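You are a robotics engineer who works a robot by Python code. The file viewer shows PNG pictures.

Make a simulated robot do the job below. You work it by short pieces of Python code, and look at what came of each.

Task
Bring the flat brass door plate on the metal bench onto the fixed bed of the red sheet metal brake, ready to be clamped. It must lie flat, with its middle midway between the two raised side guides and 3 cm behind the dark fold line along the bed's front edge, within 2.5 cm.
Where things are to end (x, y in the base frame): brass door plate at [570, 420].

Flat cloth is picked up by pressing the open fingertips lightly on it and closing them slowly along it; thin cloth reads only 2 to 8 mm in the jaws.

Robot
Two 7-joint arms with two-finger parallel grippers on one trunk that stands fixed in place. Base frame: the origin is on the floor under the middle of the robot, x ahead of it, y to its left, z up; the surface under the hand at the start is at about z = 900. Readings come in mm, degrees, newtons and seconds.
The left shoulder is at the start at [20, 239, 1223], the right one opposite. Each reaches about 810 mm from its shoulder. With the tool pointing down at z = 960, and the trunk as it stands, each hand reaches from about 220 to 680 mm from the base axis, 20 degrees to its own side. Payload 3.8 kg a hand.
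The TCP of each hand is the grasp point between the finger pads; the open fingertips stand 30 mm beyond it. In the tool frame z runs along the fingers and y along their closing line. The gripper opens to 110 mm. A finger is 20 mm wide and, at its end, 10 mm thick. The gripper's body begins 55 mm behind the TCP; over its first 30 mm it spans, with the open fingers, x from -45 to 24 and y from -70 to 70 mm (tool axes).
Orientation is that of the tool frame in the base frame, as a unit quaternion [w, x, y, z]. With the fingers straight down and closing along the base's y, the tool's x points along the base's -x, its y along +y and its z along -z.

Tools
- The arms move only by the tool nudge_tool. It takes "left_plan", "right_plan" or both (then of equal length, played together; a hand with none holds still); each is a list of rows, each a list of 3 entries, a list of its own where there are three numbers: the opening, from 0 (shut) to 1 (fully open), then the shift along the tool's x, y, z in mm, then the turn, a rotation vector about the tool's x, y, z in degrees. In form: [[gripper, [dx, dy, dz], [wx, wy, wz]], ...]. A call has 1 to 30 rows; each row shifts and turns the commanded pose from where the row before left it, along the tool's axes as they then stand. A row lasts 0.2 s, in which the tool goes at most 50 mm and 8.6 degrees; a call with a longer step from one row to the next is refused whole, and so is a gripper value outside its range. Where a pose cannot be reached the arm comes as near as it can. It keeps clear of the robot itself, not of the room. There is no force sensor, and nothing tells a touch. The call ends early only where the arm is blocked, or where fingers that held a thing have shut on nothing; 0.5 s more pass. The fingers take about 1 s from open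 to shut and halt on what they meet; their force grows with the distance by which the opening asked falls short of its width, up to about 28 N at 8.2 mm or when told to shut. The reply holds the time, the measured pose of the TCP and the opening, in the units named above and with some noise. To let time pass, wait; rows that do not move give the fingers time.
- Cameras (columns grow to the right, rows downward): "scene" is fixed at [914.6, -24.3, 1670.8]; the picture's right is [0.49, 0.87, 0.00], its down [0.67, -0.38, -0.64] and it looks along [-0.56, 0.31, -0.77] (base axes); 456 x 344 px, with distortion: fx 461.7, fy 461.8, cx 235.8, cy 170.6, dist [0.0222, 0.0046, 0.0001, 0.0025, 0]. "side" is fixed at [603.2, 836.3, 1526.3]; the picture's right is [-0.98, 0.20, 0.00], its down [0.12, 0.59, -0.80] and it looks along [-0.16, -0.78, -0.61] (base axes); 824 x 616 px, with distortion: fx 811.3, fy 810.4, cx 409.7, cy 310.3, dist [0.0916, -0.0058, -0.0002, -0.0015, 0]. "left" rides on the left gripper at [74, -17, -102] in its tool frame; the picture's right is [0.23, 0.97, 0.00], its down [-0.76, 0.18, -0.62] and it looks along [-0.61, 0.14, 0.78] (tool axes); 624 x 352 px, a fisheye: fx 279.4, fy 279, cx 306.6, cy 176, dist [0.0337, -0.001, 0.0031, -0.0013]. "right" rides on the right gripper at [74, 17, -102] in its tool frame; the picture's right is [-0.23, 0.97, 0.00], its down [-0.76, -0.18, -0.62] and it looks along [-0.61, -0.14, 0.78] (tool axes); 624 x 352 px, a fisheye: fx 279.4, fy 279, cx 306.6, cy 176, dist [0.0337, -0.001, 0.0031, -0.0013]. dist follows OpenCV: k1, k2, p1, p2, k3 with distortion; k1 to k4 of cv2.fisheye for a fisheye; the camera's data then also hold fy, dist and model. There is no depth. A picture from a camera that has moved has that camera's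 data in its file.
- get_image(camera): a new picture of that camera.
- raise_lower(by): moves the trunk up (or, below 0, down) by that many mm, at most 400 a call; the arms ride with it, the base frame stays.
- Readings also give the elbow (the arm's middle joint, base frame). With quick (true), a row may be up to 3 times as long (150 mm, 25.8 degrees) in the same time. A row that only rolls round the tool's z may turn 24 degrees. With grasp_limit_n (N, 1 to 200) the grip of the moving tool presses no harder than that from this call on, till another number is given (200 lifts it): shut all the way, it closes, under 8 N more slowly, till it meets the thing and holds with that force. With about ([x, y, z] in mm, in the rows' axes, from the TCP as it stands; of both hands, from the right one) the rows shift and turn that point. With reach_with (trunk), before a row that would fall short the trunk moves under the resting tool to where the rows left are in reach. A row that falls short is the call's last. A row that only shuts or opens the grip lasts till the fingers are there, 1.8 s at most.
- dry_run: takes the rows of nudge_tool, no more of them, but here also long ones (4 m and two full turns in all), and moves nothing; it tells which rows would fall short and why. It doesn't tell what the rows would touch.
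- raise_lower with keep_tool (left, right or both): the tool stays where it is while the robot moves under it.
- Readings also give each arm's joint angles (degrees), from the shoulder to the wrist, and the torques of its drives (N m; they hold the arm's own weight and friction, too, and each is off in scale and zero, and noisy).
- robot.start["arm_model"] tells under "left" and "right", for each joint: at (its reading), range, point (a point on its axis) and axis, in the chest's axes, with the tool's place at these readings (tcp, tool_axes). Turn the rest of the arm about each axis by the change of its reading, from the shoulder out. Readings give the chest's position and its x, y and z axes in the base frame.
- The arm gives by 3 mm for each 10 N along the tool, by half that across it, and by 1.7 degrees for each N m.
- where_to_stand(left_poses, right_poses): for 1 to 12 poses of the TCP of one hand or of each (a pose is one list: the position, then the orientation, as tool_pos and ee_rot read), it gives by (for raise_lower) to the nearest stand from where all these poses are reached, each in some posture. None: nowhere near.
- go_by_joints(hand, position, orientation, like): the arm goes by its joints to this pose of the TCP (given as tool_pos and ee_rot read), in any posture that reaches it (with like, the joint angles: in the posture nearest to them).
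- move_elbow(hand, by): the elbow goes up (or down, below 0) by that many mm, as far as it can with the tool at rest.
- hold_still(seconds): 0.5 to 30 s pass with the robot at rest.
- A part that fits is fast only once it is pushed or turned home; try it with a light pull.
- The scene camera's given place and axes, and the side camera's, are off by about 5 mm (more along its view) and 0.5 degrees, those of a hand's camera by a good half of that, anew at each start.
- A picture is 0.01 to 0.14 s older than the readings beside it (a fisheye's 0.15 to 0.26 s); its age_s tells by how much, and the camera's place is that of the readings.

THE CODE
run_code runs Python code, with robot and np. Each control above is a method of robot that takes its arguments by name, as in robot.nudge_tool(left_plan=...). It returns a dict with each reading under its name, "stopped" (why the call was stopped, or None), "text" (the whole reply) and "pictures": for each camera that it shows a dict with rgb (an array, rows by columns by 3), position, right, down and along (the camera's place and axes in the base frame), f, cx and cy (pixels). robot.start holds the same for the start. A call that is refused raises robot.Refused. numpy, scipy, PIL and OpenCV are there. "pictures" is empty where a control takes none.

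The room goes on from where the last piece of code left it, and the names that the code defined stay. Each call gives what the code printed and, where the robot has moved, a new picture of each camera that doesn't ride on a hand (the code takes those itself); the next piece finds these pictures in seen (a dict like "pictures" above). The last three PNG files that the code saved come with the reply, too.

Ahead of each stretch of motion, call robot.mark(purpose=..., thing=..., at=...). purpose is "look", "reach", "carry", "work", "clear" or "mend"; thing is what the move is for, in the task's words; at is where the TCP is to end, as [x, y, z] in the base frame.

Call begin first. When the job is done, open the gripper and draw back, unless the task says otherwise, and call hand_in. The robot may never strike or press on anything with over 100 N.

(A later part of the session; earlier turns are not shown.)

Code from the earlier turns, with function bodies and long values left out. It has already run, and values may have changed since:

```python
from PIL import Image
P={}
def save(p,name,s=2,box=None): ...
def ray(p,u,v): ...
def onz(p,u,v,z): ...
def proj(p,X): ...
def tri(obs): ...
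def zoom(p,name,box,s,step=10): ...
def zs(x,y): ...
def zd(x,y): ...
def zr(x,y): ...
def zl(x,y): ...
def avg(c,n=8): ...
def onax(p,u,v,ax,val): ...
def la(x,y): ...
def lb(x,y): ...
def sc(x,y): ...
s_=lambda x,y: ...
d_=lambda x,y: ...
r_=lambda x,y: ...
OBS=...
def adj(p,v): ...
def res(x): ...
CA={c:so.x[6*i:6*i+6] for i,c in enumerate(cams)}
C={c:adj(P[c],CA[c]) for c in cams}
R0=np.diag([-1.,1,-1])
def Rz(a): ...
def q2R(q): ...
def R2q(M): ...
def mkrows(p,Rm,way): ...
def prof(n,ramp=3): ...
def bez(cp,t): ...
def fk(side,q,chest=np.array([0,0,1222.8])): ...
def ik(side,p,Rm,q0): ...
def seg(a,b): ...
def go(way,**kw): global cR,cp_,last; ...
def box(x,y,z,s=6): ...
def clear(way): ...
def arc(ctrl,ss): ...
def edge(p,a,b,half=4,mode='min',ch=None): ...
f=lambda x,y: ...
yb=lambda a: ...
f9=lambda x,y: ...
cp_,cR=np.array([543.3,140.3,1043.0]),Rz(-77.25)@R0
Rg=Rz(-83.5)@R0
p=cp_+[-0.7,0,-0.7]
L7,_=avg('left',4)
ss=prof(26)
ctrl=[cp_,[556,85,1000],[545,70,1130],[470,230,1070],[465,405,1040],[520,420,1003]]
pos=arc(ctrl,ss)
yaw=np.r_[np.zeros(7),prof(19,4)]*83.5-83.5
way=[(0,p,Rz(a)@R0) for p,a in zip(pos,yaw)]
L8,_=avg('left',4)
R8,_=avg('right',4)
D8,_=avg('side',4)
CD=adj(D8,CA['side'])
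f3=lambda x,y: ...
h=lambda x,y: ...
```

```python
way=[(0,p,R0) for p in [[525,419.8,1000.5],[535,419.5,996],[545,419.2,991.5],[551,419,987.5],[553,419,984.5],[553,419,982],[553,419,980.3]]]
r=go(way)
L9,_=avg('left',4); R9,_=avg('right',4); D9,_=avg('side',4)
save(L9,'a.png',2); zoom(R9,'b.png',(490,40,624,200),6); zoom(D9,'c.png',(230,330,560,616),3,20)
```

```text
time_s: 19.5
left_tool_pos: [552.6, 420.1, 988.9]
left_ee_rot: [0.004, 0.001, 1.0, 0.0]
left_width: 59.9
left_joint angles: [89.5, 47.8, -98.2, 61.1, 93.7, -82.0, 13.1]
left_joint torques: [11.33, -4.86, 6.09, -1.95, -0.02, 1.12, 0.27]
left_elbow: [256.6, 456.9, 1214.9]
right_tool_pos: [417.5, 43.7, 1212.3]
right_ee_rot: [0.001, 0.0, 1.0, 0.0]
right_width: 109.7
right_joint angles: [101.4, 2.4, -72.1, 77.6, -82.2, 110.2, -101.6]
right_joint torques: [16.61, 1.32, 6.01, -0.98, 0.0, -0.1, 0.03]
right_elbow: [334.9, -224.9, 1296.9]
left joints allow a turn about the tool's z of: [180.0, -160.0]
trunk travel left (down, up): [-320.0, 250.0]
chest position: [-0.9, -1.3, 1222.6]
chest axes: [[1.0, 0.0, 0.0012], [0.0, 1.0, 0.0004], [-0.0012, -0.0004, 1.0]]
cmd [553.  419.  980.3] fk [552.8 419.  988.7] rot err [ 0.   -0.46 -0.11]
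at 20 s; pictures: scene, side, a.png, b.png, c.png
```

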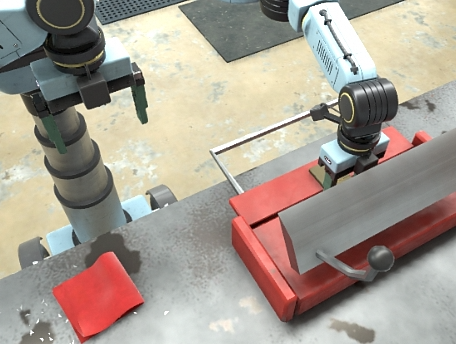

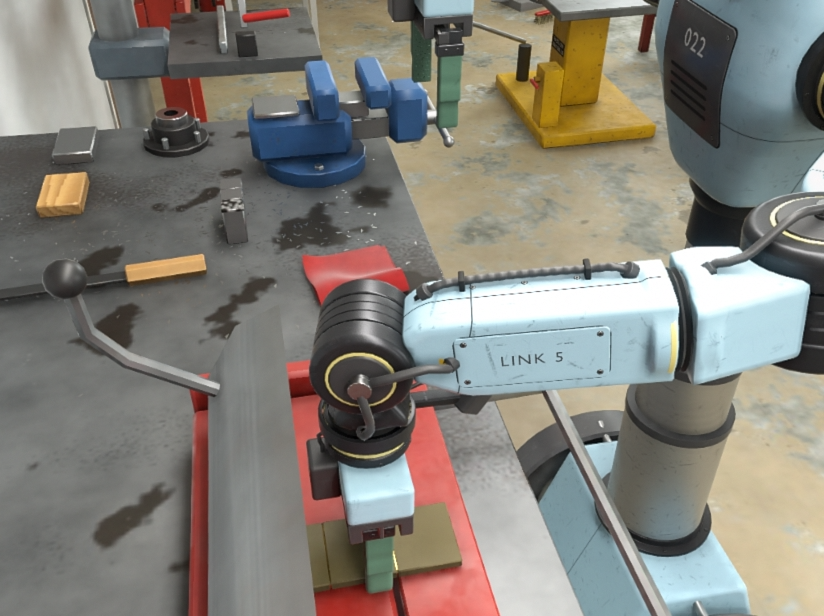

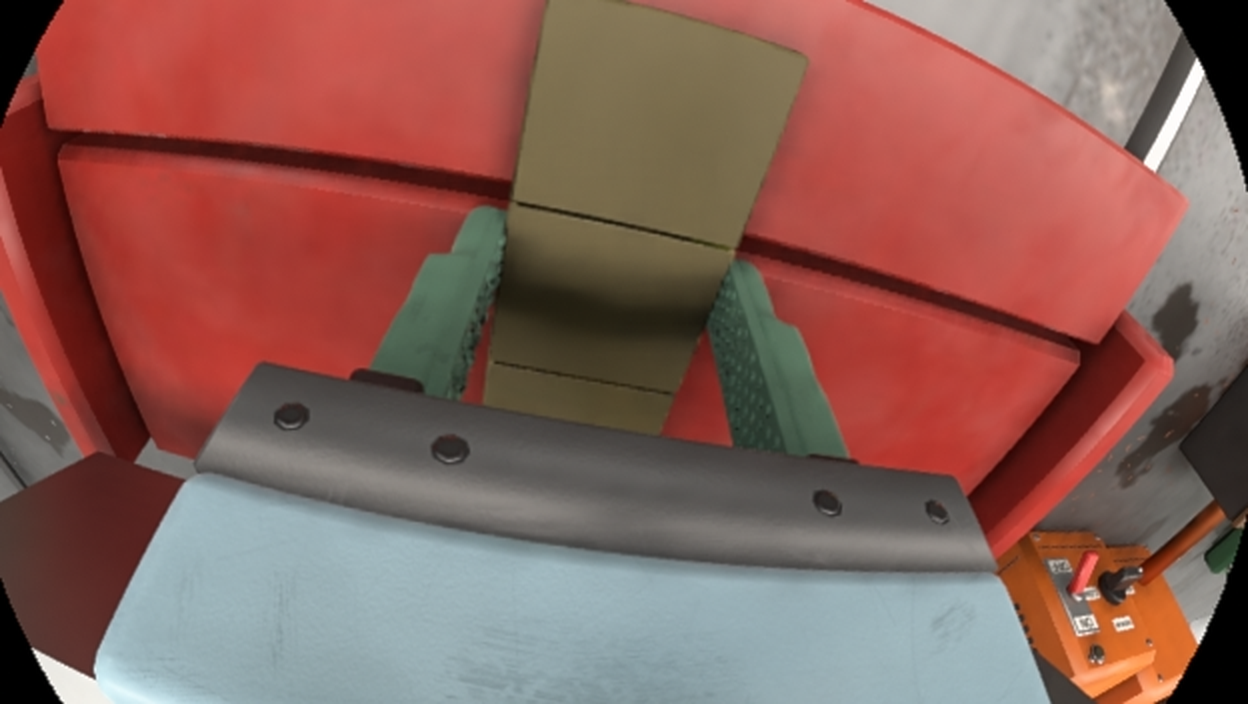

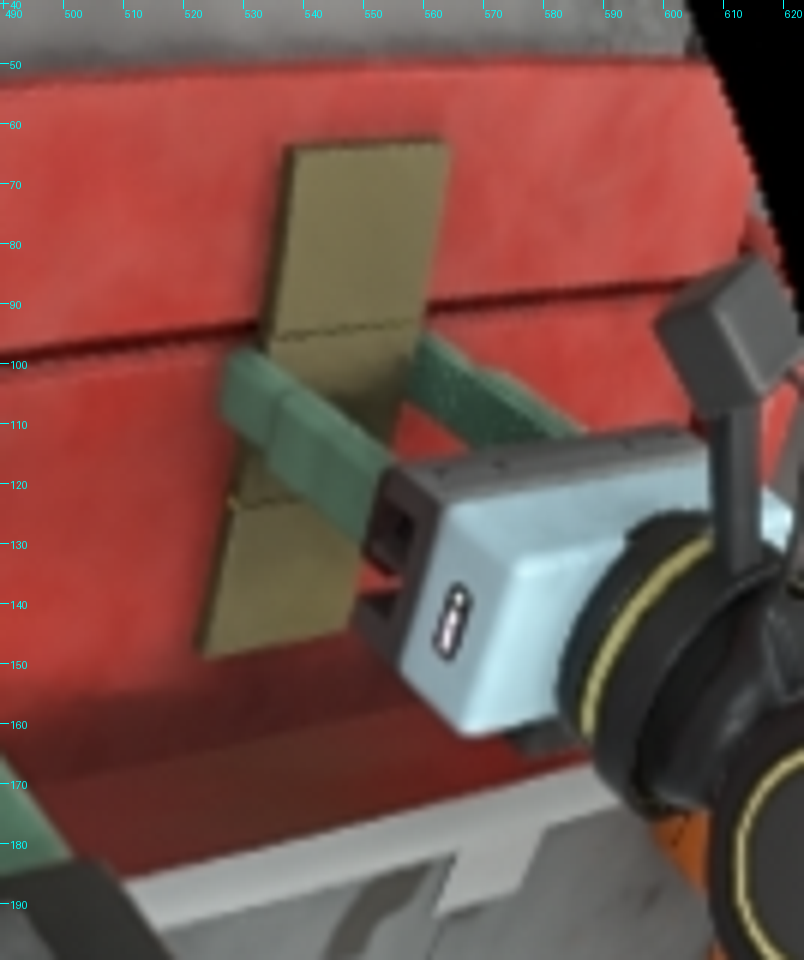

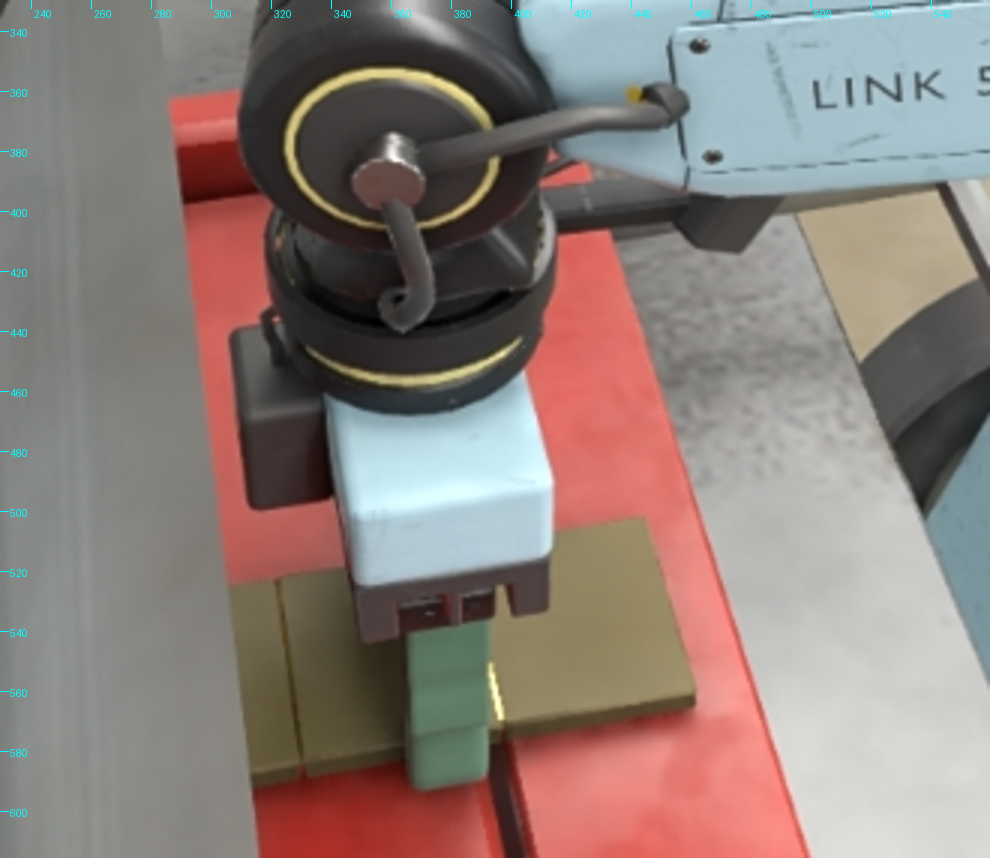

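```python
robot.mark(purpose='clear',thing='brass door plate',at=[470,420,1100])
p0=np.array([552.5,419,987.8])
ss=prof(7,2)
pos=arc([p0,[535,419,1040],[470,420,1100]],ss)
way=[(0,p0,R0),(82/110,p0,R0)]+[(1,p,R0) for p in pos]
r=go(way)
LA,_=avg('left',4); RA,_=avg('right',4); DA,_=avg('side',4); SA,_=avg('scene',4)
save(LA,'a.png',2); zoom(RA,'b.png',(490,40,624,200),6); zoom(DA,'c.png',(230,330,560,616),3,20)
```

```text
time_s: 21.9
left_tool_pos: [468.8, 421.3, 1099.1]
left_ee_rot: [0.006, -0.001, 1.0, 0.0]
left_width: 110.1
left_joint angles: [101.2, 64.1, -94.6, 88.4, 94.5, -95.1, 24.3]
left_joint torques: [13.89, -4.38, 10.56, -3.11, -0.06, -0.01, 0.09]
left_elbow: [185.5, 515.2, 1256.3]
right_tool_pos: [418.6, 41.7, 1212.8]
right_ee_rot: [0.0, 0.0, 1.0, 0.0]
right_width: 109.7
right_joint angles: [101.1, 2.5, -72.3, 78.0, -82.4, 109.9, -101.5]
right_joint torques: [17.14, 1.21, 5.8, -0.77, 0.07, 0.01, 0.0]
right_elbow: [336.5, -223.7, 1297.7]
left joints allow a turn about the tool's z of: [190.0, -150.0]
trunk travel left (down, up): [-320.0, 250.0]
chest position: [-0.5, 1.1, 1227.1]
chest axes: [[1.0, 0.0, 0.0001], [0.0, 1.0, 0.0], [-0.0001, 0.0, 1.0]]
cmd [ 470.  420. 1100.] fk [ 467.8  422.  1098.9] rot err [ 0.   -0.69  0.11]
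at 22 s; pictures: scene, side, a.png, b.png, c.png
```

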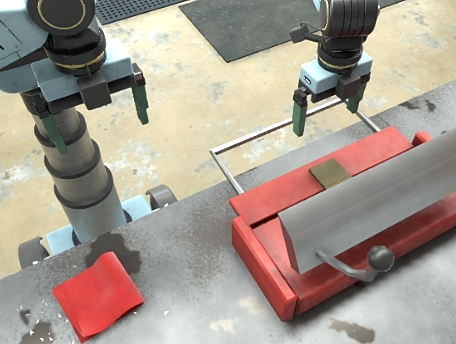

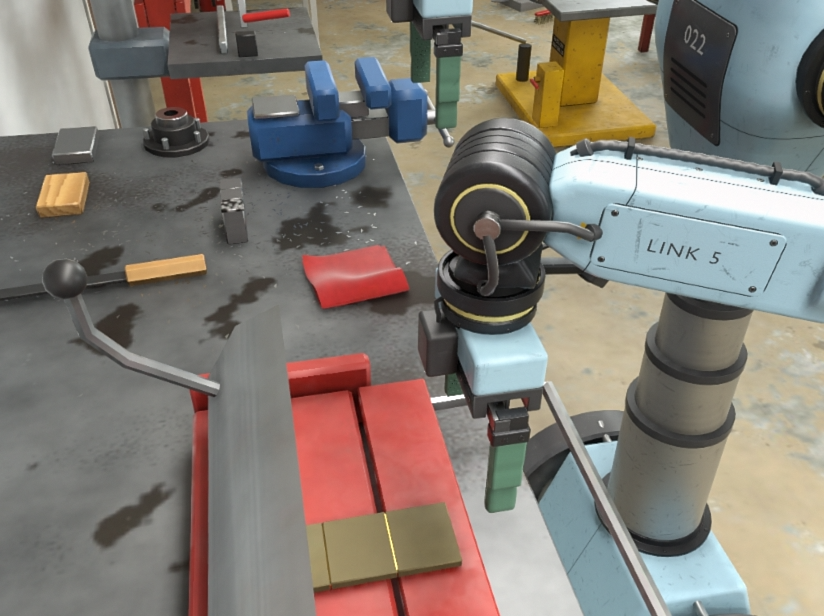

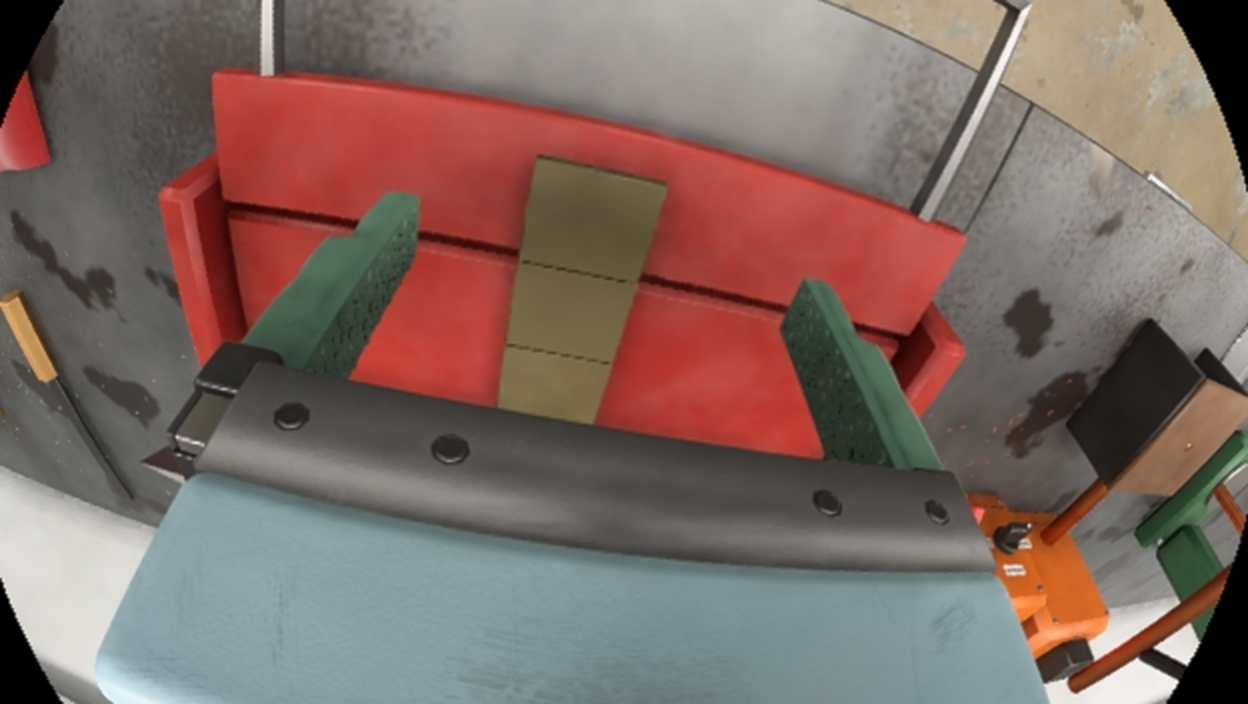

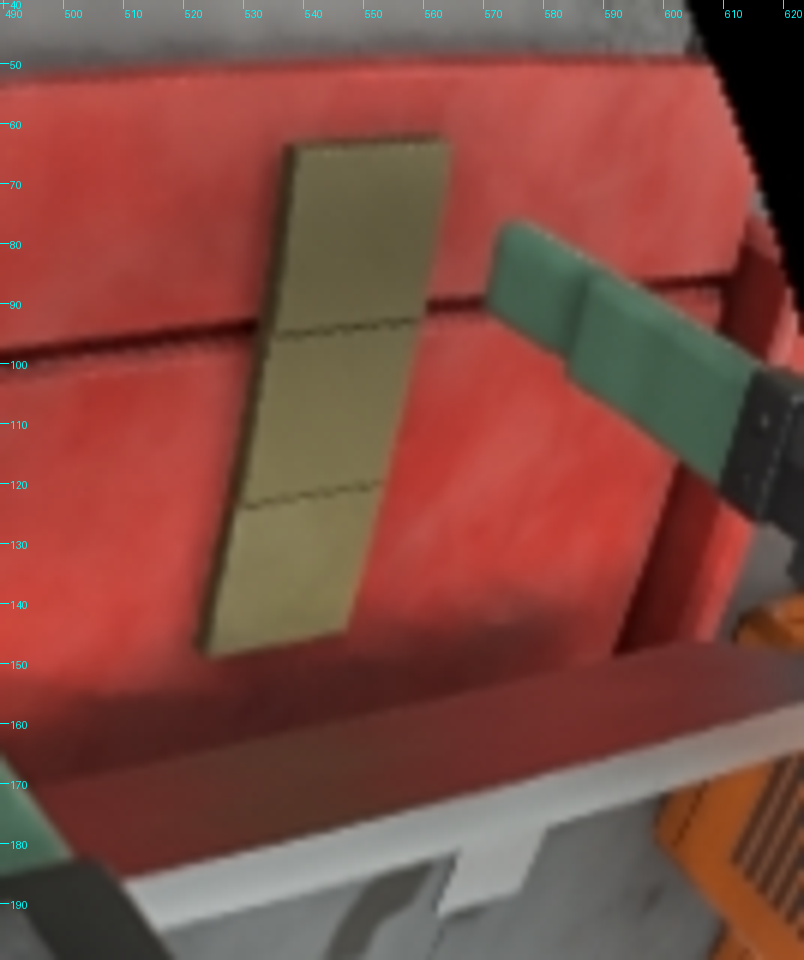

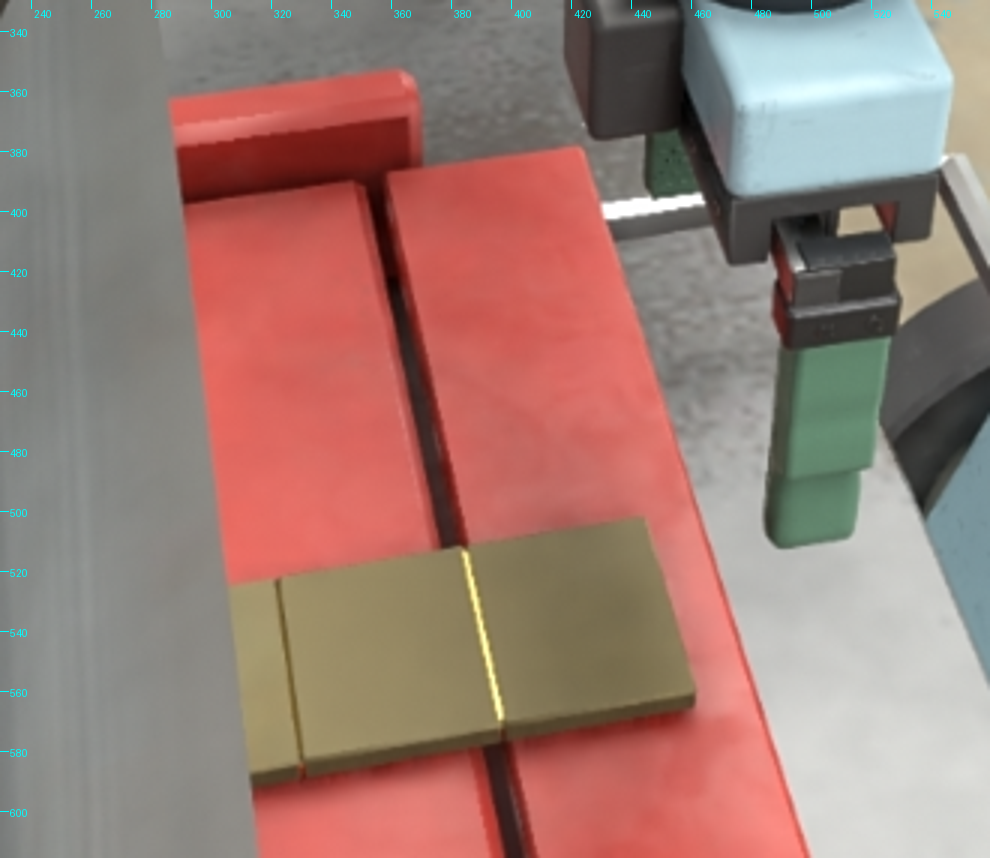

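```python
CD=adj(DA,CA['side']); CR=adj(RA,CA['right']); f6=lambda x,y:(490+x/6-.5,40+y/6-.5)
X=[tri([(CD,*f3(*a)),(CR,*f6(*b)),(LA,*h(*c))]) for a,b,c in [((463,547),(274,338),(520,261)),((501,724),(421,319),(638,282)),((277,578),(238,508),(506,344)),((302,764),(385,484),(612,364)),((644,517),(295,153),(537,160)),((695,695),(452,145),(667,186))]]
for x in X: print(x)
print('middle',np.mean([x[0] for x in X[:4]],0))
print('fold',onz(CD,*f3(445,520),956),'apron ends',onz(LA,*h(213,74),956),onz(LA,*h(966,236),956))
d=np.abs(DA['rgb']-P['side']['rgb']).mean(2); Image.fromarray(np.clip(d*4,0,255).astype(np.uint8)).save('a.png')
```

```text
(array([537.4, 389.6, 962.4]), [0.7, 0.5, 1.1])
(array([537. , 449.2, 962.1]), [1.3, 0.6, 1.8])
(array([591.1, 388.8, 962. ]), [0.5, 0.5, 0.7])
(array([591.2, 449.3, 962.3]), [0.2, 0.4, 0.4])
(array([484.2, 389. , 961.2]), [0.9, 1.2, 1.6])
(array([484.1, 449.8, 961.3]), [0.7, 1.3, 1.8])
middle [564.175 419.225 962.2  ]
fold [540.29588581 372.97815091 956.        ] apron ends [462.2240832  220.97224595 956.        ] [463.68215975 618.94145039 956.        ]
at 22 s; pictures: a.png
```

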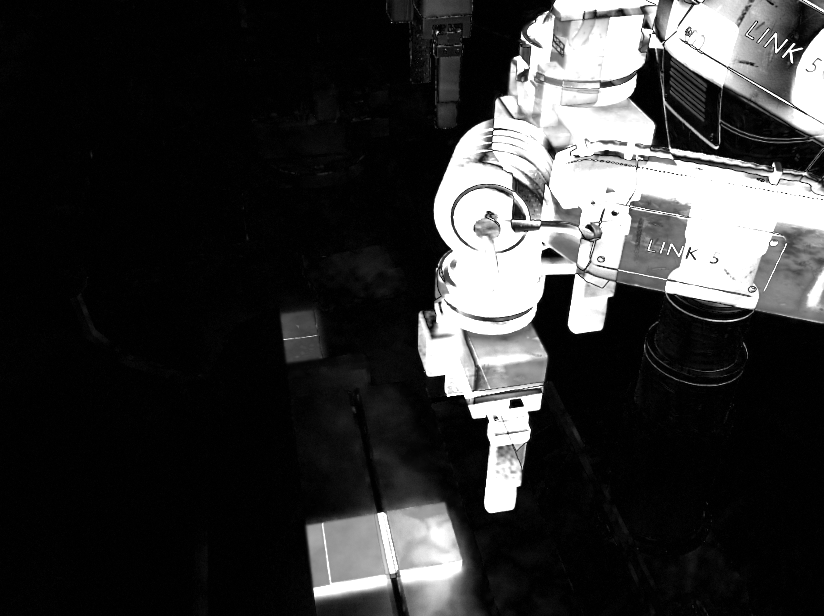

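Request:
hand_in()

```text
Handed in.
```

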